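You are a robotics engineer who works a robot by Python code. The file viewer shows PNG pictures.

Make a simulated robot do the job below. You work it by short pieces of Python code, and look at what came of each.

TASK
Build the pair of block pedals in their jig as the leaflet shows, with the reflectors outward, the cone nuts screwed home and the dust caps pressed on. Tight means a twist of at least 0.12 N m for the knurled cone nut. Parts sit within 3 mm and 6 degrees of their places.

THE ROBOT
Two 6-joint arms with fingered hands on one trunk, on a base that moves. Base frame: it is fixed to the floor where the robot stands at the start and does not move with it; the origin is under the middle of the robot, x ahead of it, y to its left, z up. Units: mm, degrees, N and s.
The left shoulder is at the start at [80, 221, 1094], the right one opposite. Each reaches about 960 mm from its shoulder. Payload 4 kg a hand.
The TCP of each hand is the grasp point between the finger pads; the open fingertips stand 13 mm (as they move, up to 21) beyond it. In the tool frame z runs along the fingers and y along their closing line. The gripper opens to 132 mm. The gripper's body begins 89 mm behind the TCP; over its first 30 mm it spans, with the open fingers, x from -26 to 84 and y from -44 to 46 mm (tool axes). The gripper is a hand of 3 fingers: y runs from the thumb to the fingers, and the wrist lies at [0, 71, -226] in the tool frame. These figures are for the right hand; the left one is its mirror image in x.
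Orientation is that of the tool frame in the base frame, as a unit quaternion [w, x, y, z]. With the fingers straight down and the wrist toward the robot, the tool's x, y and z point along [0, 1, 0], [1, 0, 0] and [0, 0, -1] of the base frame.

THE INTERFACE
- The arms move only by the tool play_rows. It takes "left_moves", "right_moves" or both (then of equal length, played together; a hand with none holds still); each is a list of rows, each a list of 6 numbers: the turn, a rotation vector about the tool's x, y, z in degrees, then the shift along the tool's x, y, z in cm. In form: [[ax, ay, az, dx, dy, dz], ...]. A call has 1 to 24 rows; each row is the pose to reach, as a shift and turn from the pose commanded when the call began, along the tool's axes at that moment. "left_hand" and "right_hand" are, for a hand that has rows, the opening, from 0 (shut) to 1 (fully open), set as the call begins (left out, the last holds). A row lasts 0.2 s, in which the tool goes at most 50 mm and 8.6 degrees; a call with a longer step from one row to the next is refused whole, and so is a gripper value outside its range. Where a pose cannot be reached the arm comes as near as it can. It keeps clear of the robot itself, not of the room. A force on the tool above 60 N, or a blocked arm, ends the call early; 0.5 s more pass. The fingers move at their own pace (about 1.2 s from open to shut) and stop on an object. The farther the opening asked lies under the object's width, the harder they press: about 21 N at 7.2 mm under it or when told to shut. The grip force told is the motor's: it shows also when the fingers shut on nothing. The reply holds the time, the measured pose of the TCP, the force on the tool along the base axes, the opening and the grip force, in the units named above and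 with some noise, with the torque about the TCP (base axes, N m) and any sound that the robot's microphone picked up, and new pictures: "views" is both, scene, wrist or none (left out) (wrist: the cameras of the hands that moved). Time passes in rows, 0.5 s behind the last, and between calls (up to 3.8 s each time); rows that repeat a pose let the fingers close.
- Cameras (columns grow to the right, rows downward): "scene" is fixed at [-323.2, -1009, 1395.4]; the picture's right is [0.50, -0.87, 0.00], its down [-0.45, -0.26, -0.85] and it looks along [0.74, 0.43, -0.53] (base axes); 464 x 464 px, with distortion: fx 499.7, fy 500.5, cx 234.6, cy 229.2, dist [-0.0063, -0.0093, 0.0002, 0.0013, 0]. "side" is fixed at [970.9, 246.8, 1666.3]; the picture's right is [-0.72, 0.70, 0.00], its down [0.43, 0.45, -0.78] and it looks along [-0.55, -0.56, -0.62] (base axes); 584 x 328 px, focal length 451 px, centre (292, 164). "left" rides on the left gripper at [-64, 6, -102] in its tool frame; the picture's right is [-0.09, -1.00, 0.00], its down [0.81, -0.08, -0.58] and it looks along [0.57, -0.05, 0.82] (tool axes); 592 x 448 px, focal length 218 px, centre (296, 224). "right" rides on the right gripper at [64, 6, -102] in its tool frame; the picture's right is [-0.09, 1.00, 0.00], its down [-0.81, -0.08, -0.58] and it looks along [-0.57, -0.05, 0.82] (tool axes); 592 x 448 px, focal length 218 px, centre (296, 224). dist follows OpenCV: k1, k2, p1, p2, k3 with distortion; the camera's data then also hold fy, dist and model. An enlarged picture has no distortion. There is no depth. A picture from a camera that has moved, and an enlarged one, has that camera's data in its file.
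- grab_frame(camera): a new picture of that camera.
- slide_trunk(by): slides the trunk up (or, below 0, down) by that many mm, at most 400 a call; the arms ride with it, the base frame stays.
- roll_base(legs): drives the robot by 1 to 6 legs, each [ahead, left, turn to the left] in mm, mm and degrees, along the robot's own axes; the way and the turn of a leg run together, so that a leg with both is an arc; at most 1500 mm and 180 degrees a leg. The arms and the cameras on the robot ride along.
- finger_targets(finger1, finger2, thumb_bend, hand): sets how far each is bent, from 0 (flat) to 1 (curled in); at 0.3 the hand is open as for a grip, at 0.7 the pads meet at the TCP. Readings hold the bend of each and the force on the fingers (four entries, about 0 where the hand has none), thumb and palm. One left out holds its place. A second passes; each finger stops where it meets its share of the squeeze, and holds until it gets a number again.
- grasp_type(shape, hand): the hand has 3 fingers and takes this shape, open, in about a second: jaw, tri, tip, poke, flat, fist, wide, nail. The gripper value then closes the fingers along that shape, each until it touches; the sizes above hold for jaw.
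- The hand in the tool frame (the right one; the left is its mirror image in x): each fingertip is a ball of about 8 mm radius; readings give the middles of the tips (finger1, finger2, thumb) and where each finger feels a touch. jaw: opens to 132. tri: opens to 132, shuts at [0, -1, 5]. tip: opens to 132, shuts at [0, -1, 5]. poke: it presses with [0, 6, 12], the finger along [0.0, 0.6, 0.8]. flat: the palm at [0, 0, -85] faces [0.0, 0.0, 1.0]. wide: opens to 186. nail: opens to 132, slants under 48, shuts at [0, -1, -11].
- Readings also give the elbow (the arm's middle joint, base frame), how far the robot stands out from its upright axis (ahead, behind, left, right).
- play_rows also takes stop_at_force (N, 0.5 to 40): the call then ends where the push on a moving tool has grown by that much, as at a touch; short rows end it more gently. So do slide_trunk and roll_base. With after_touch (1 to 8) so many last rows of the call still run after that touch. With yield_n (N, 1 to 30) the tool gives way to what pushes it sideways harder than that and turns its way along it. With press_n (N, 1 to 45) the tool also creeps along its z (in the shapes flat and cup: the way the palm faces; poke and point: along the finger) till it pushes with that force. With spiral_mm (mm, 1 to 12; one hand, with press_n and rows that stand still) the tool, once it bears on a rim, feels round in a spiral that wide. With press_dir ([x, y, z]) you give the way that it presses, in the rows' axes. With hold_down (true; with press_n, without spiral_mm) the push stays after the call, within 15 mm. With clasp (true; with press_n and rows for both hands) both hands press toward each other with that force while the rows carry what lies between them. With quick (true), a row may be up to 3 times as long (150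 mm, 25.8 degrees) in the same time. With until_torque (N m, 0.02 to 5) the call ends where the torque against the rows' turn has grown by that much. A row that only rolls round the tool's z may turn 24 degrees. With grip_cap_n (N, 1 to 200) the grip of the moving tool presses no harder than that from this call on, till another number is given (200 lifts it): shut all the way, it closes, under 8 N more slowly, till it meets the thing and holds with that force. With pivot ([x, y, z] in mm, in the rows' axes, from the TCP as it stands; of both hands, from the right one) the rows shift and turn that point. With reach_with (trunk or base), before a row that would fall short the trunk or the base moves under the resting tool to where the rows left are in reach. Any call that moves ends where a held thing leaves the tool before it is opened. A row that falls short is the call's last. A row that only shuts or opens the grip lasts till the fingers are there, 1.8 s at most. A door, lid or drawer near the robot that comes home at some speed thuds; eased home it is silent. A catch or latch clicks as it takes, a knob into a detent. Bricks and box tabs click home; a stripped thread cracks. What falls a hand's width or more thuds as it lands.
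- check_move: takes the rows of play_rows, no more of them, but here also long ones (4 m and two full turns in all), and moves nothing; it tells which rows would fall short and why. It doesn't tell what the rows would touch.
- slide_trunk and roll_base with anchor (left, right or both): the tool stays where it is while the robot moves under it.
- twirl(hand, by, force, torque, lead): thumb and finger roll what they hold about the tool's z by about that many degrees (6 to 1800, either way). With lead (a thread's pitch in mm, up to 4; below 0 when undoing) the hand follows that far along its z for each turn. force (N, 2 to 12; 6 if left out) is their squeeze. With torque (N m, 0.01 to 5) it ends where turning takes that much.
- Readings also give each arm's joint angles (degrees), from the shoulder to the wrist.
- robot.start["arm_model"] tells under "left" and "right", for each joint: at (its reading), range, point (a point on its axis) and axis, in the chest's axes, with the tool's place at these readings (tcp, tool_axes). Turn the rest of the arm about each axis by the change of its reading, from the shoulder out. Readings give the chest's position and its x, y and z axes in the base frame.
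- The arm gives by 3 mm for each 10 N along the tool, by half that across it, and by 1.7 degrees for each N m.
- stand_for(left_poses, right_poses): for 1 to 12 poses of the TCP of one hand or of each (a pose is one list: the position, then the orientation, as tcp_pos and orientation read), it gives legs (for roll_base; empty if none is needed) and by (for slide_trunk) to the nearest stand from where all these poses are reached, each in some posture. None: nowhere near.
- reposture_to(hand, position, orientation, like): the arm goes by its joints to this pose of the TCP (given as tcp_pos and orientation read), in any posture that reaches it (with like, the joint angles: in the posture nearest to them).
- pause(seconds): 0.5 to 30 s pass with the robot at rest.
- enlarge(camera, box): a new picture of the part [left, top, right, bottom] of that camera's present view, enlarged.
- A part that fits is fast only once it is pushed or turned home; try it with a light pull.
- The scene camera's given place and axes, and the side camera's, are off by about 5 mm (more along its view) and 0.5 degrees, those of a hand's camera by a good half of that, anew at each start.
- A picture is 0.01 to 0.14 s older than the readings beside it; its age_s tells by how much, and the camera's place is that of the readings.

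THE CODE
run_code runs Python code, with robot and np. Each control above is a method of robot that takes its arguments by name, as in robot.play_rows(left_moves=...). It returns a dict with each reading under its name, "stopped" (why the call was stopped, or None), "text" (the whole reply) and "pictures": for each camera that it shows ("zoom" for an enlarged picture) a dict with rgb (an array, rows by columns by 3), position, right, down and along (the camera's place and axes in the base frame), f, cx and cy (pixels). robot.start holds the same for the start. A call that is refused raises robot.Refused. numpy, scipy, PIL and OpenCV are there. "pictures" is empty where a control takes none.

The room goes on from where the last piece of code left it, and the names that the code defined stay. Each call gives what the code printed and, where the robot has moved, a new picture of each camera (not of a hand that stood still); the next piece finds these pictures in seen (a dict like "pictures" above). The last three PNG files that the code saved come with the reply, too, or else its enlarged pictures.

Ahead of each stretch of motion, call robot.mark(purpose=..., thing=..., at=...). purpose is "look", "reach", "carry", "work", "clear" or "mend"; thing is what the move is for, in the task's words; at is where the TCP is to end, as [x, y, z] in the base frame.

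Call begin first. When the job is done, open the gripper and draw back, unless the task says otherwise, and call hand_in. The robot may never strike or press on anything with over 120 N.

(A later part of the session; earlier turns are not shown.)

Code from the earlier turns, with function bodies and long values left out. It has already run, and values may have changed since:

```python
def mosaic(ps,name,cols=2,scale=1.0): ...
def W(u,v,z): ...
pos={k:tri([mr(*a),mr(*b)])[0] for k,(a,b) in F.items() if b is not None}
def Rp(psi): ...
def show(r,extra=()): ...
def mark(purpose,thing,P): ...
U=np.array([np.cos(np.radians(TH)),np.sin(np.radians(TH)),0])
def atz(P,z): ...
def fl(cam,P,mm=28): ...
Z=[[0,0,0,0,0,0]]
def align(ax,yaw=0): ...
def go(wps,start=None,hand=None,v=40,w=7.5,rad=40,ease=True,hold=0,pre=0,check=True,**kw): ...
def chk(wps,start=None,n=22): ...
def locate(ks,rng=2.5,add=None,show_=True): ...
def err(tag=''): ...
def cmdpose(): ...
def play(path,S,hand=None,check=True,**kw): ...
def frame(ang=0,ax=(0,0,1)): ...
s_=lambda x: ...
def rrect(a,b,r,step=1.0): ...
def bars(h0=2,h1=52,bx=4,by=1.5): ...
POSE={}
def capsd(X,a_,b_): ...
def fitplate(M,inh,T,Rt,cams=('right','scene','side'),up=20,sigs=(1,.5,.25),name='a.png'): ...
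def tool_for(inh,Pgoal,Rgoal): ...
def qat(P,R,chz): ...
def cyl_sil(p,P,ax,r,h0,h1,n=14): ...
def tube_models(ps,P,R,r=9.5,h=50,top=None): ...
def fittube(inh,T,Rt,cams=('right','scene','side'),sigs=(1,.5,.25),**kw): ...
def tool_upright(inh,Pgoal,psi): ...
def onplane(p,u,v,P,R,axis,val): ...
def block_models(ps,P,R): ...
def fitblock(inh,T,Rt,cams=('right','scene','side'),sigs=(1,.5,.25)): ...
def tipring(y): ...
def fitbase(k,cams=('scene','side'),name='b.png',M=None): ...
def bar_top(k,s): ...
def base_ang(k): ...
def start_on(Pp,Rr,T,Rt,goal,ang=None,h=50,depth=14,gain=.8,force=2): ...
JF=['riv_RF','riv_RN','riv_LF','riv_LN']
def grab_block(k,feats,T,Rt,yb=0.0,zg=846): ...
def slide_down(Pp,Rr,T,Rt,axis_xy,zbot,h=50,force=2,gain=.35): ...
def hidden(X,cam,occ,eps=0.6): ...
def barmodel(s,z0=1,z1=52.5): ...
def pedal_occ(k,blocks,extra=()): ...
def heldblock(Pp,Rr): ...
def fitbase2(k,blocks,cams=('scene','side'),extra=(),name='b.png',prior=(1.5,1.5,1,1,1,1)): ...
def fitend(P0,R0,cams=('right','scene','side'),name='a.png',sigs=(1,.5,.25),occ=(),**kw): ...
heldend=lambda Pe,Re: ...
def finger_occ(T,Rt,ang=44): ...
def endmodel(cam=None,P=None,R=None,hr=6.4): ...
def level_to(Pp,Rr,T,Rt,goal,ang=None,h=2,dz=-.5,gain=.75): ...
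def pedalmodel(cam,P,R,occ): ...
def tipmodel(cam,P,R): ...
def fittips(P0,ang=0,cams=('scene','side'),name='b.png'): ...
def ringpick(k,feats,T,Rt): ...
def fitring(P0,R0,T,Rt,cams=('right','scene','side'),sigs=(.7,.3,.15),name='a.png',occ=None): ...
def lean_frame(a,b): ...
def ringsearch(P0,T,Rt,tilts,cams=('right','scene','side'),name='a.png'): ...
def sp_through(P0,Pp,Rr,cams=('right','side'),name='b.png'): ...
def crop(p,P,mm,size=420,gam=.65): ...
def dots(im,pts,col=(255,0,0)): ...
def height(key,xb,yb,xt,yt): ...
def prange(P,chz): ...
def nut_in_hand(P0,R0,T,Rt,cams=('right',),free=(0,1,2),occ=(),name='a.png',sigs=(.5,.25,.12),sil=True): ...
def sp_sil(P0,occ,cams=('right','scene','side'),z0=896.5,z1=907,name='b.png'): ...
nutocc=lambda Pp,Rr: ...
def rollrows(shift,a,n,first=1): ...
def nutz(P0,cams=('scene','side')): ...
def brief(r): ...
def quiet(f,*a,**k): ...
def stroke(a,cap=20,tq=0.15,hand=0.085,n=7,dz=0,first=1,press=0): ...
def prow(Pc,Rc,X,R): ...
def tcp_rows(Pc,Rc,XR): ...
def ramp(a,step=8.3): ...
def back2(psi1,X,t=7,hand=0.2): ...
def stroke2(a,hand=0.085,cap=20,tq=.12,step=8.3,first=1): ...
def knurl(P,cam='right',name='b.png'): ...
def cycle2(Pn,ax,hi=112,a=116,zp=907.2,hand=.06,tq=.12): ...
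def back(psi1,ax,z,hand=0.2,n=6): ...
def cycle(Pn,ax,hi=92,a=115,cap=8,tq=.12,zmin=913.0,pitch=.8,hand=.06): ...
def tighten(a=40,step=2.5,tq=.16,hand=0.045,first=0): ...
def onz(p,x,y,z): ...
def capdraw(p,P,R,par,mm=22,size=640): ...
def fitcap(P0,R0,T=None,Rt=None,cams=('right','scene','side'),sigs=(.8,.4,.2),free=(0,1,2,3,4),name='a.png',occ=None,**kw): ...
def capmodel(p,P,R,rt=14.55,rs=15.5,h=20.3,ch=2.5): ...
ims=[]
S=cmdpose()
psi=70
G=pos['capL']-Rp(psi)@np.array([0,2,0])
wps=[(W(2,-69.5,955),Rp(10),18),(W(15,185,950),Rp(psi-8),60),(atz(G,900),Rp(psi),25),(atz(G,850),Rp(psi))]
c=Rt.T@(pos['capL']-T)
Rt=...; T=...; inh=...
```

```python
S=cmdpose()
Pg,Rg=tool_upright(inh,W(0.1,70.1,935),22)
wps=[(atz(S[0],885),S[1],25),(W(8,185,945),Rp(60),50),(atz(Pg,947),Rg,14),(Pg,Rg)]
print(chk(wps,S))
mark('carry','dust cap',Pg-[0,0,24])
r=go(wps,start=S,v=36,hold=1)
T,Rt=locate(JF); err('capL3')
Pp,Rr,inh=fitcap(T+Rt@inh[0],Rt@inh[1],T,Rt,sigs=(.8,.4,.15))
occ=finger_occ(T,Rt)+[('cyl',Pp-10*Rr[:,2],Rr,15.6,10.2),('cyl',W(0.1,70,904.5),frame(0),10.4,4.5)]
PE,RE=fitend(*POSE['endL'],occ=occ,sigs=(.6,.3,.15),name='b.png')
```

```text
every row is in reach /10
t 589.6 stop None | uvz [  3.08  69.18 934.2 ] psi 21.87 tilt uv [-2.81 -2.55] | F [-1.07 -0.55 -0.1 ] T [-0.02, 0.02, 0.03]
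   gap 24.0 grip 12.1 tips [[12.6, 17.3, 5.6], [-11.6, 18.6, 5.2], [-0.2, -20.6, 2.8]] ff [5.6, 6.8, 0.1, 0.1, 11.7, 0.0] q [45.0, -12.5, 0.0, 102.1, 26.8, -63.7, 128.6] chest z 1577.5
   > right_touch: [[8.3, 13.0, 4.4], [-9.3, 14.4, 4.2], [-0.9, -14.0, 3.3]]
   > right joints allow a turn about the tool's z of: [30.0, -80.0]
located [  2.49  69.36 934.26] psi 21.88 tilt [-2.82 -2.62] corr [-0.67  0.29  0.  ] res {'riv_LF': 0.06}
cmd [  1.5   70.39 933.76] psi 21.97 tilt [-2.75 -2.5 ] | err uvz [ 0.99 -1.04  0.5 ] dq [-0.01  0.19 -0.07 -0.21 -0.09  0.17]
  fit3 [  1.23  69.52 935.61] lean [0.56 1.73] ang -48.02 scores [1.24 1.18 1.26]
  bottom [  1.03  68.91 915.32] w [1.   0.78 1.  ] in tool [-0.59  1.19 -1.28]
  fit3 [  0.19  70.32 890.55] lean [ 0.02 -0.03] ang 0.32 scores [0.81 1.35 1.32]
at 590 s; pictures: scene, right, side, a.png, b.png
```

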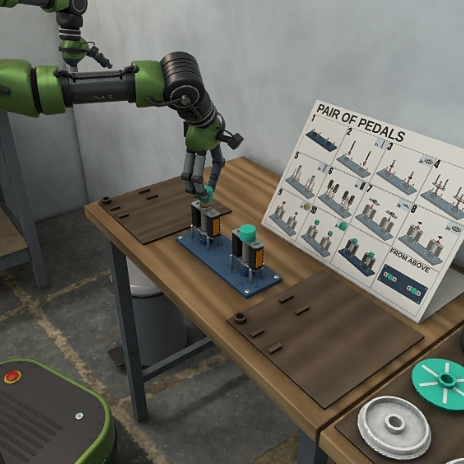

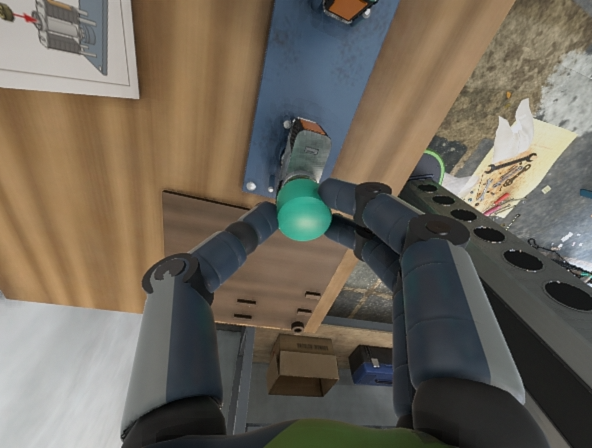

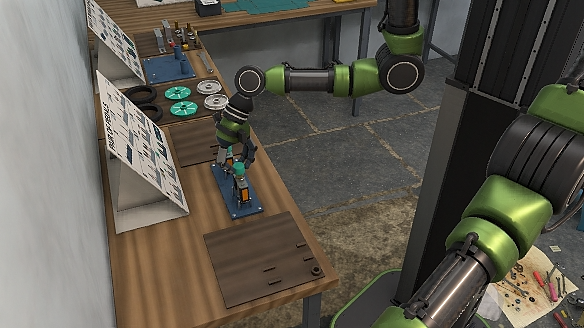

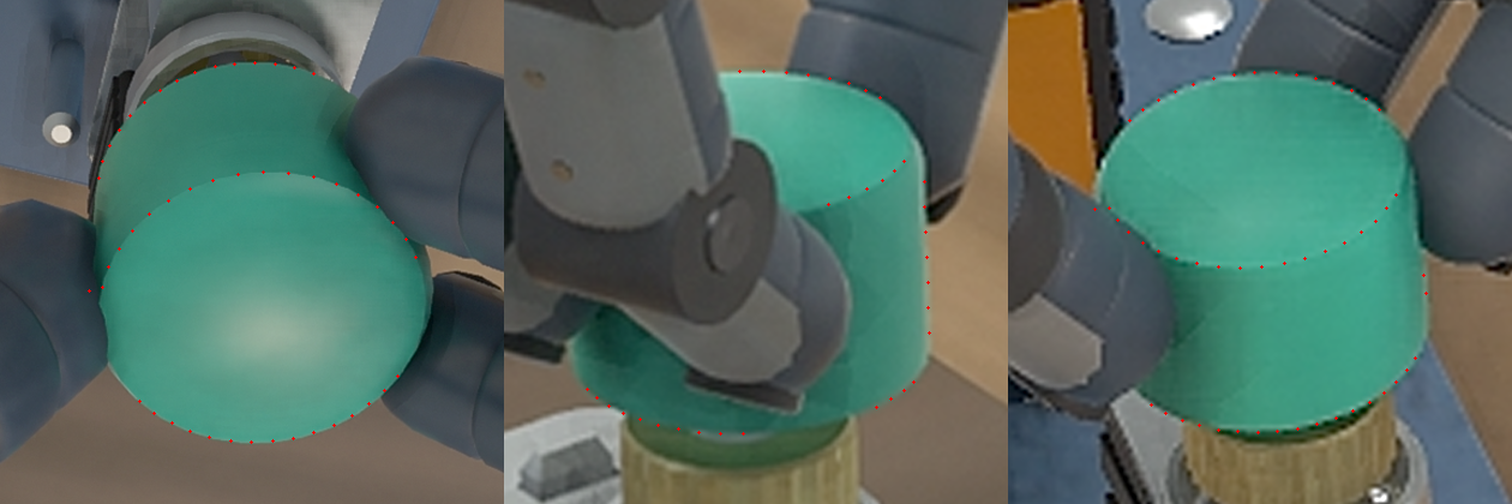

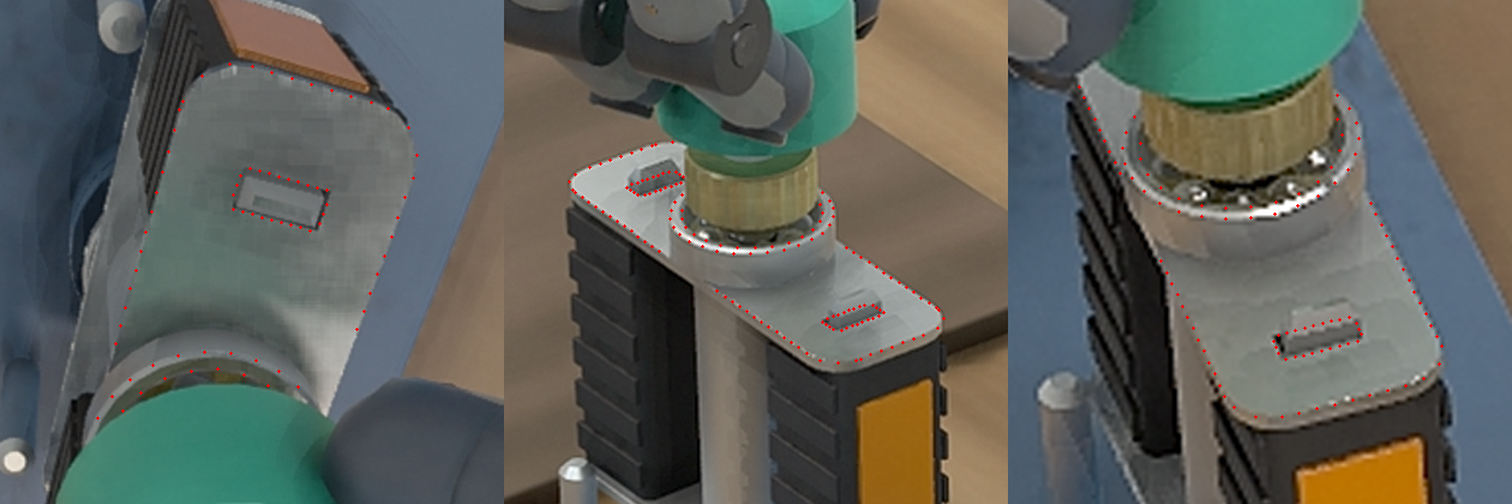

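```python
Pc,Rc=cmdpose()
Rg=align(Rr[:,2])@Rt; Pg=W(0.15,70.2,920.0)-Rg@inh[0]
St=(T*.45+Pc*.55,Rt)
r=go([(atz(Pg,Pg[2]+10),Rg,3),(Pg,Rg)],start=St,v=5,stop_at_force=4)
T,Rt=locate(JF+['pinL_LF','pinL_RF'])
Pp,Rr,inh=fitcap(T+Rt@inh[0],Rt@inh[1],T,Rt,sigs=(.6,.3,.15))
```

```text
t 591.1 stop None | uvz [ -0.12  69.58 918.2 ] psi 21.99 tilt uv [-2.25 -0.92] | F [0.27 0.65 0.5 ] T [0.01, -0.01, 0.0]
   gap 24.0 grip 12.1 tips [[12.6, 17.3, 5.6], [-11.6, 18.6, 5.2], [-0.2, -20.6, 2.8]] ff [5.6, 6.7, 0.0, 0.1, 11.8, 0.1] q [46.3, -12.3, 0.0, 99.1, 29.7, -62.0, 125.8] chest z 1577.4
   > right_touch: [[7.9, 12.7, 4.4], [-8.0, 13.8, 5.2], [-1.1, -14.2, 3.1]]
   > right joints allow a turn about the tool's z of: [30.0, -90.0]
Traceback (most recent call last):
  File "code210", line 5, in <module>
    T,Rt=locate(JF+['pinL_LF','pinL_RF'])
         ~~~~~~^^^^^^^^^^^^^^^^^^^^^^^^^^
  File "code33", line 12, in locate
    if not inview(pf0,pos[k],np.abs(shape(k)[:,:2]).max()): continue
                                    ~~~~~^^^
  File "code16", line 47, in shape
    def shape(k): return SH[[s for s in SH if k.startswith(s)][0]]
                            ~~~~~~~~~~~~~~~~~~~~~~~~~~~~~~~~~~^^^
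IndexError: list index out of range
at 591 s; pictures: scene, right, side, 2991_zoom.png, 2992_zoom.png
```

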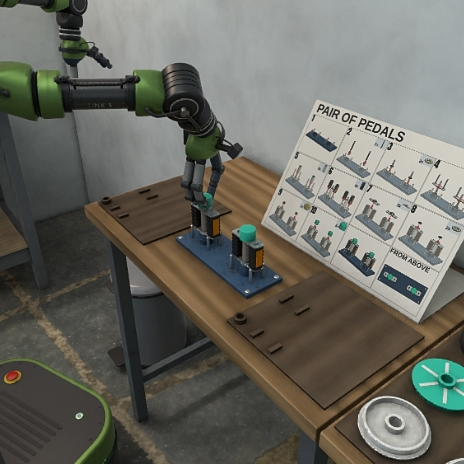

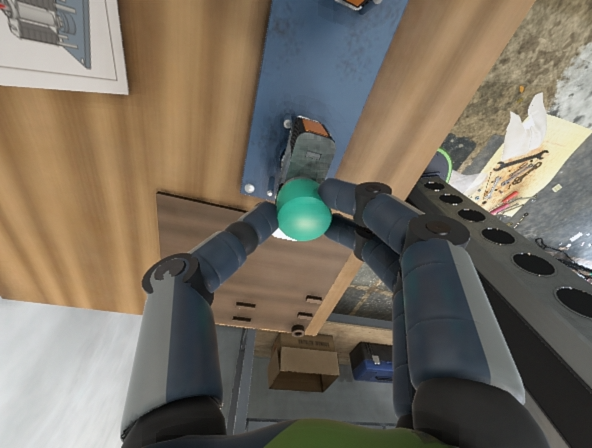

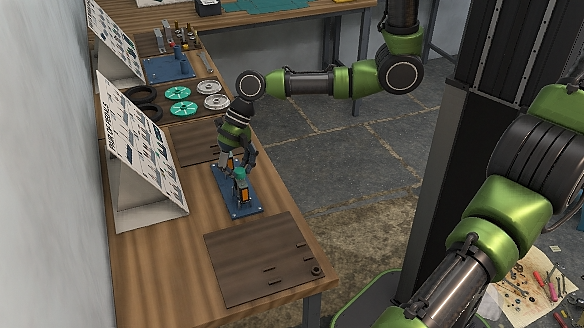

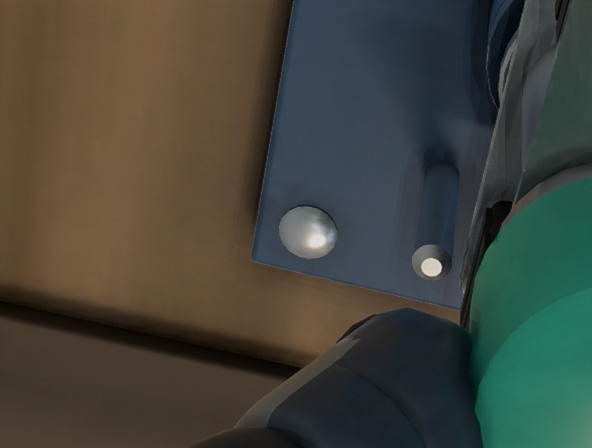

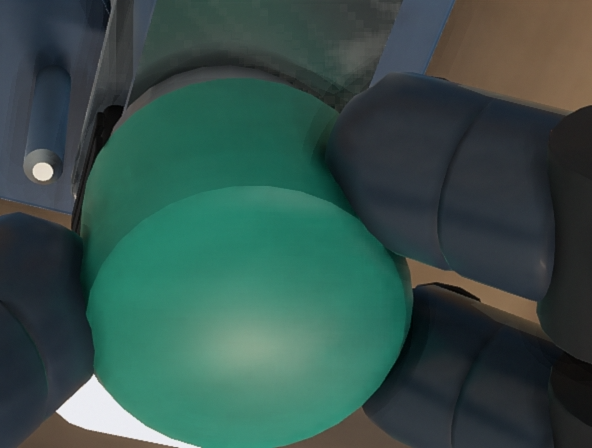

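```python
T,Rt=locate(JF); err('capL4')
Pp,Rr,inh=fitcap(T+Rt@inh[0],Rt@inh[1],T,Rt,sigs=(.6,.3,.15))
```

```text
located [  0.7   70.07 918.51] psi 22.01 tilt [-2.26 -0.98] corr [0.54 0.23 0.22] res {'riv_LF': 0.05}
cmd [  0.79  70.71 918.43] psi 22.07 tilt [-2.22 -0.77] | err uvz [-0.09 -0.64  0.08] dq [-0.05 -0.01  0.05 -0.26  0.07  0.1 ]
  fit3 [ -0.57  70.21 919.83] lean [0.01 0.15] ang -47.97 scores [1.19 1.25 0.97]
  bottom [ -0.58  70.16 899.53] w [1.   0.79 1.  ] in tool [-0.6   1.18 -1.27]
at 591 s; pictures: scene, side, a.png
```

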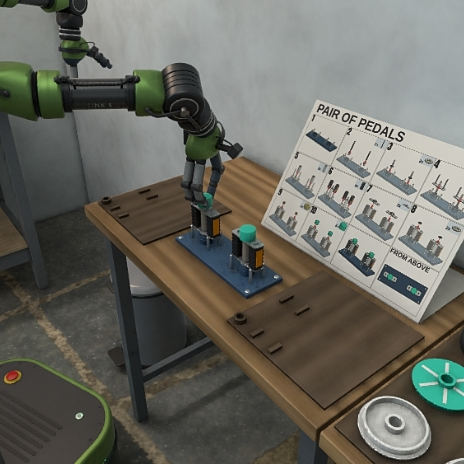

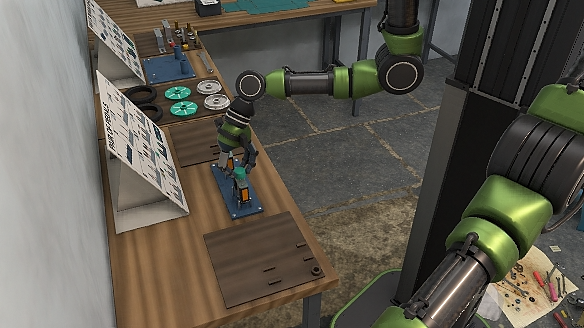

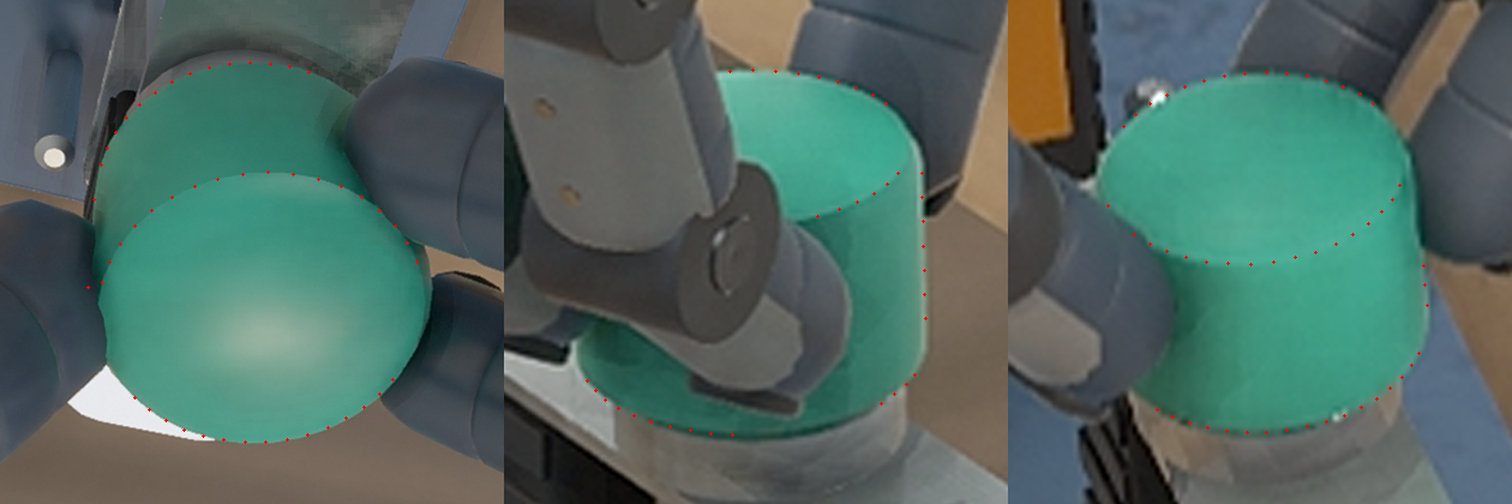

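```python
mark('work','dust cap',T-[0,0,9.5])
dv=0.75*U
path=[(T+dv-[0,0,z],Rt) for z in (1,2.2,3.6,5,6.4,7.7,8.8,9.7,10.4)]
r=play(path,(T,Rt),stop_at_force=9)
T,Rt=locate(JF)
Pp,Rr,inh=fitcap(T+Rt@inh[0],Rt@inh[1],T,Rt,sigs=(.6,.3,.15))
```

```text
t 593.5 stop None | uvz [  2.31  71.57 909.4 ] psi 21.99 tilt uv [-2.14 -0.97] | F [-0.7 -0.4  1.7] T [0.02, 0.02, -0.01]
   gap 19.4 grip 8.3 tips [[12.0, 15.1, 4.8], [-11.8, 17.0, 4.9], [-0.5, -16.6, 3.4]] ff [3.3, 3.7, 0.0, 0.1, 6.5, 0.1] q [46.1, -12.0, 0.0, 97.2, 30.1, -60.5, 125.1] chest z 1577.5
   > right_touch: [[7.3, 13.0, 9.3], [-8.6, 15.1, 5.0], [-1.8, -13.2, 3.0]]
   > right joints allow a turn about the tool's z of: [30.0, -90.0]
   > heard: snap
located [  1.55  70.83 908.99] psi 21.92 tilt [-2.17 -1.05] corr [-0.97 -0.21 -0.28] res {'riv_LF': 0.07}
  fit3 [ -0.15  71.01 910.88] lean [-0.66  0.15] ang -48.06 scores [1.02 1.25 0.91]
  bottom [  0.09  70.96 890.58] w [0.94 0.81 1.  ] in tool [-0.8   1.59 -1.82]
at 594 s; pictures: scene, right, side, a.png
```

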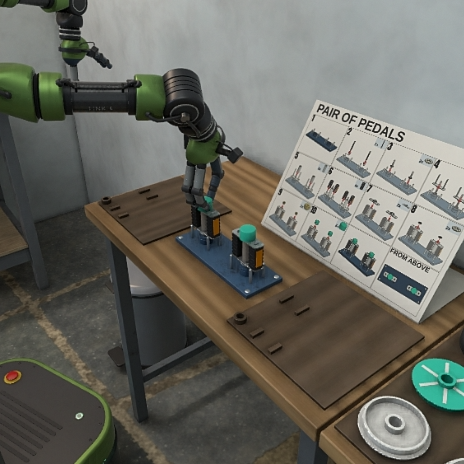

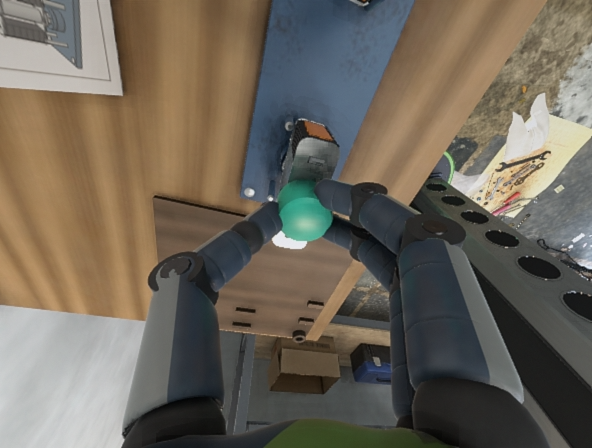

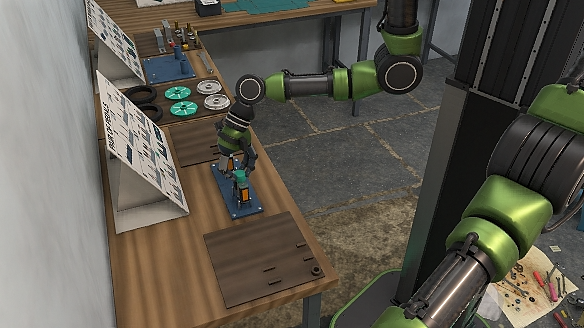

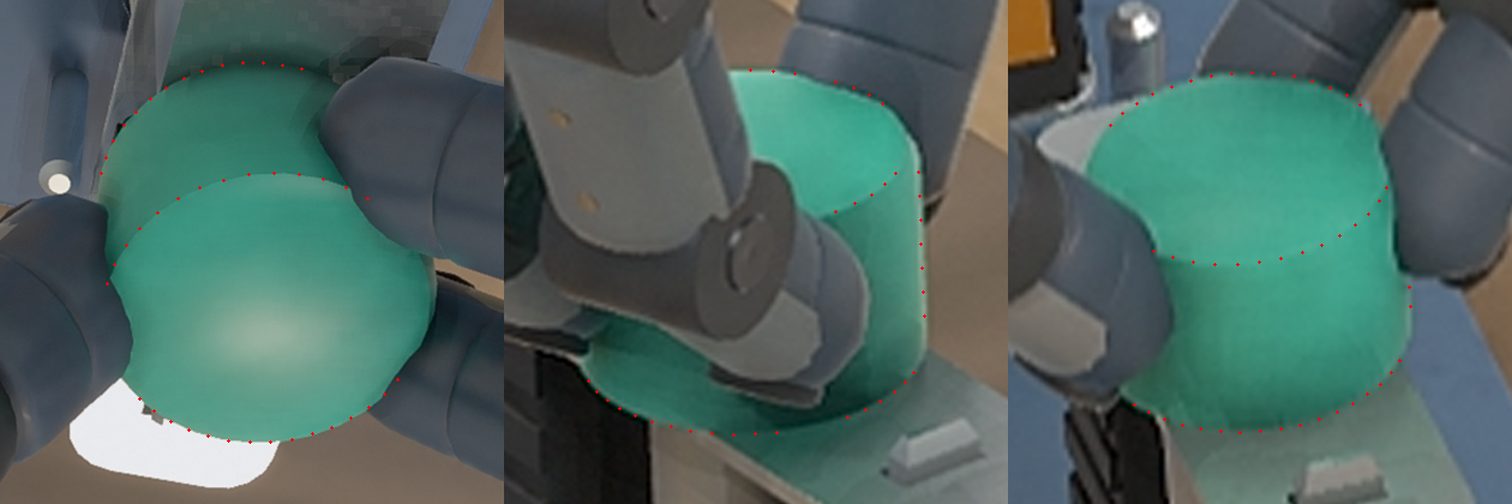

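```python
E=W(-45,10,1030)
mark('clear','dust cap',E)
r=show(robot.play_rows(right_moves=Z*2,right_hand=0.32))
S=cmdpose()
wps=[(atz(S[0],965),S[1],25),(E,Rp(15))]
print(chk(wps,S))
r=go(wps,start=S,v=36,hand=0.6)
```

```text
t 594.9 stop None | uvz [  2.23  71.75 909.  ] psi 21.99 tilt uv [-2.14 -0.97] | F [ 0.78 -0.32 -0.3 ] T [0.02, -0.03, -0.01]
   gap 41.9 grip 0.1 tips [[12.8, 28.4, 4.3], [-12.1, 29.0, 4.1], [0.4, -29.4, 4.1]] ff [0.0, 0.0, 0.1, 0.0, 0.0, 0.0] q [46.1, -12.0, 0.0, 97.2, 30.1, -60.4, 125.1] chest z 1577.4
   > right_mean force: [-0.02, 0.07, 0.27]
   > right joints allow a turn about the tool's z of: [30.0, -90.0]
every row is in reach /4
t 596.7 stop None | uvz [ -45.15   11.04 1029.8 ] psi 14.94 tilt uv [-0.05  0.15] | F [ 0.52  0.32 -0.3 ] T [0.01, -0.02, -0.01]
   gap 79.1 grip 0.1 tips [[11.9, 46.9, 4.4], [-12.3, 47.3, 5.2], [-0.1, -47.7, 3.4]] ff [0.1, 0.1, 0.0, 0.0, 0.0, 0.0] q [61.7, -15.7, 0.0, 120.2, 32.0, -80.0, 127.3] chest z 1578.5
   > right joints allow a turn about the tool's z of: [30.0, -50.0]
at 597 s; pictures: scene, right, side
```

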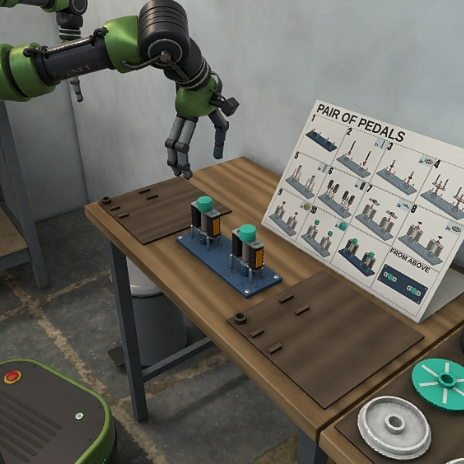

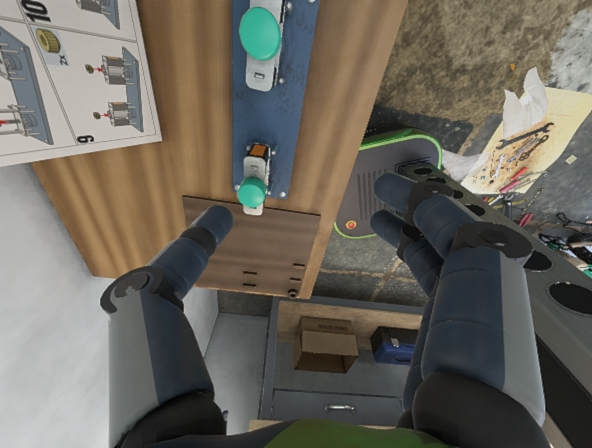

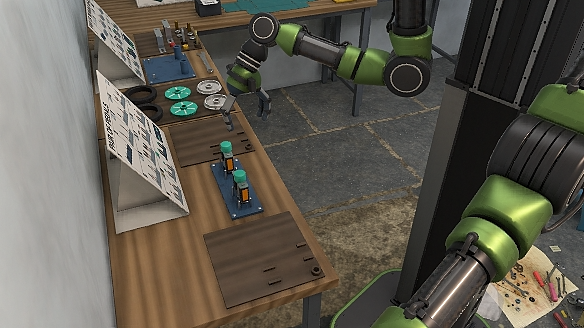

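```python
for s,v_ in (('R',-70),('L',70)):
    C,RC,_=fitcap(W(0,v_,910.8),frame(0),cams=('scene','side'),sigs=(.6,.3,.15),name='x.png')
    PE,RE=fitend(W(0,v_,890.6),frame(0),cams=('scene','side'),occ=[('cyl',C-10*RC[:,2],RC,15.9,10.4)],sigs=(.5,.25,.15),name='e%s.png'%s)
ims=[]
for c in ('scene','side'):
    for v_ in (70,-70):
        P=W(0,v_,858); p=fl(c,P,68); ims.append(crop(p,P,68,600,gam=.7)[0])
mosaic(ims,'a.png',2,1.0)
```

```text
fit3 [  0.09 -69.82 910.88] lean [-0.11 -0.09] ang -0.00 scores [1.27 1.46]
  bottom [  0.13 -69.79 890.58] w [1 1] 
  fit3 [  0.28 -69.77 890.62] lean [0.3  0.03] ang -1.97 scores [1.18 1.48]
  fit3 [  0.41  70.74 910.85] lean [-0.34 -0.15] ang -0.00 scores [1.37 1.25]
  bottom [  0.53  70.8  890.55] w [1 1] 
  fit3 [  0.49  70.84 890.63] lean [-0.31 -0.09] ang 1.17 scores [1.36 1.43]
at 597 s; pictures: x.png, eL.png, a.png
```

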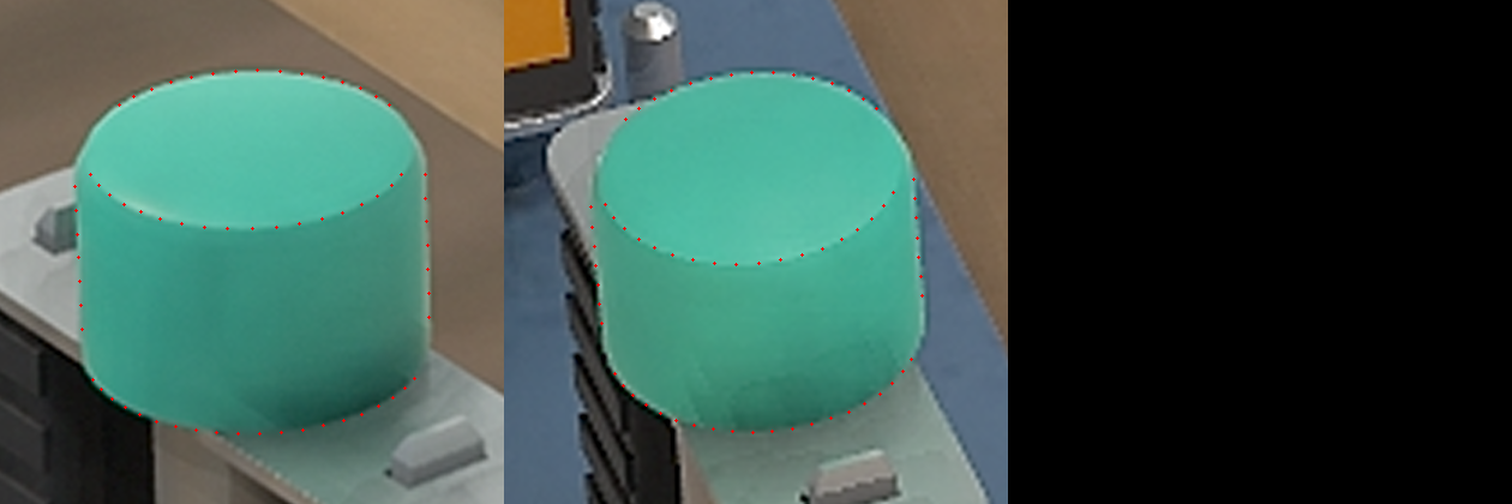

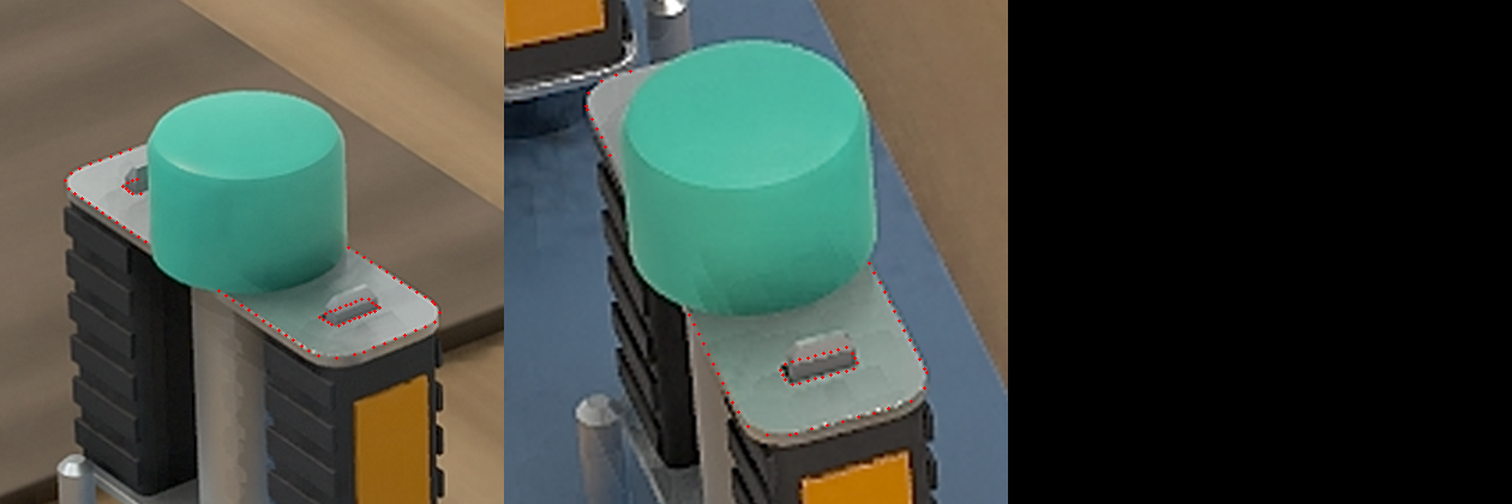

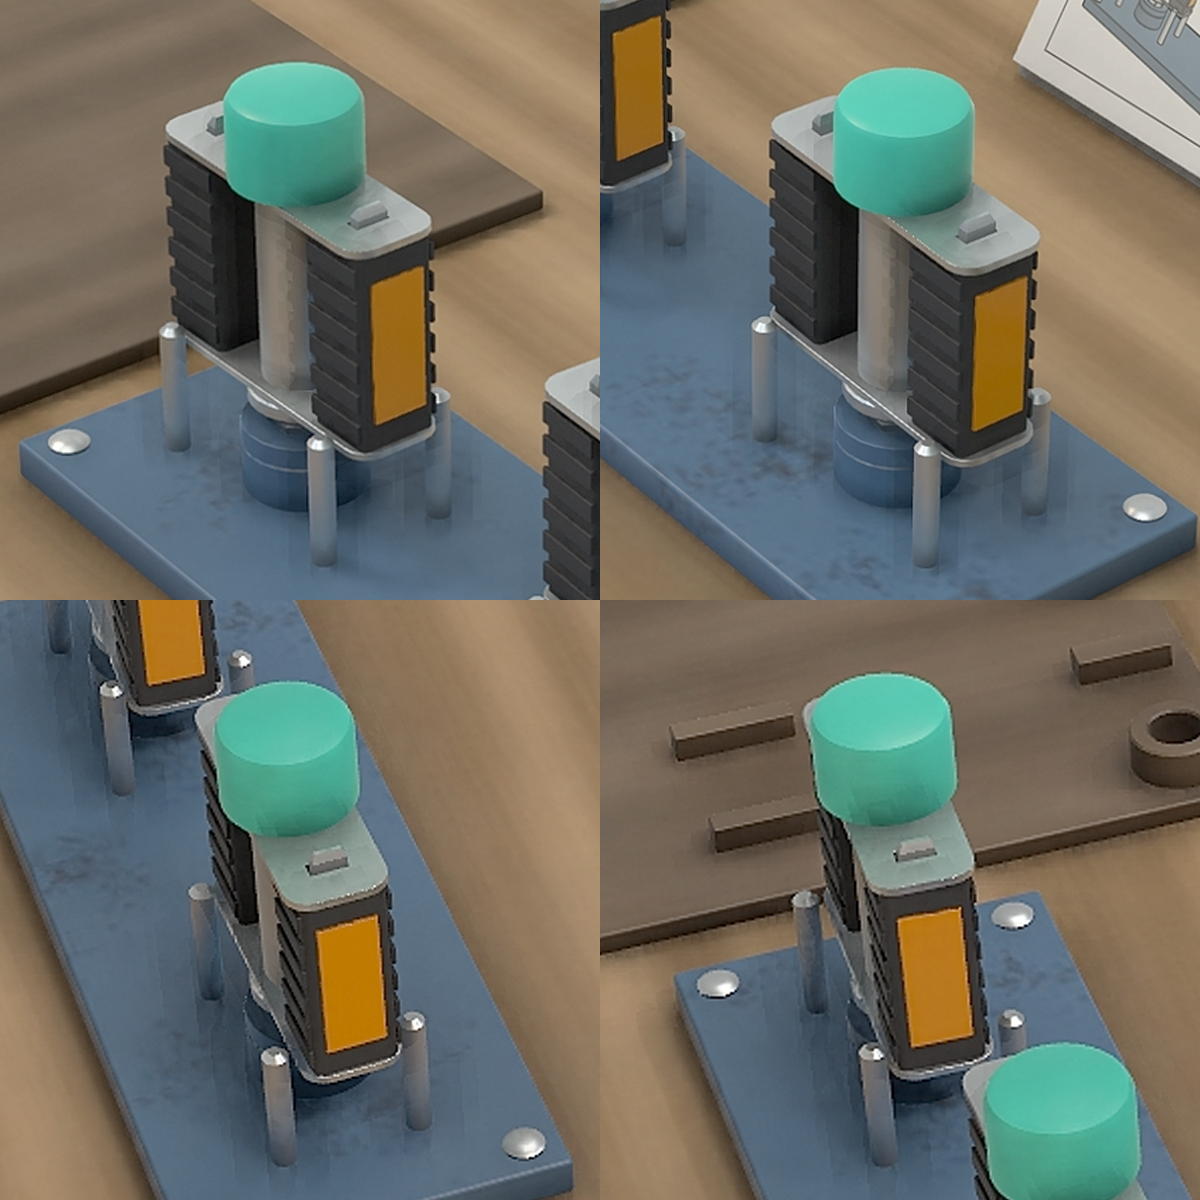

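Request:
hand_in()

```text
Handed in.
```

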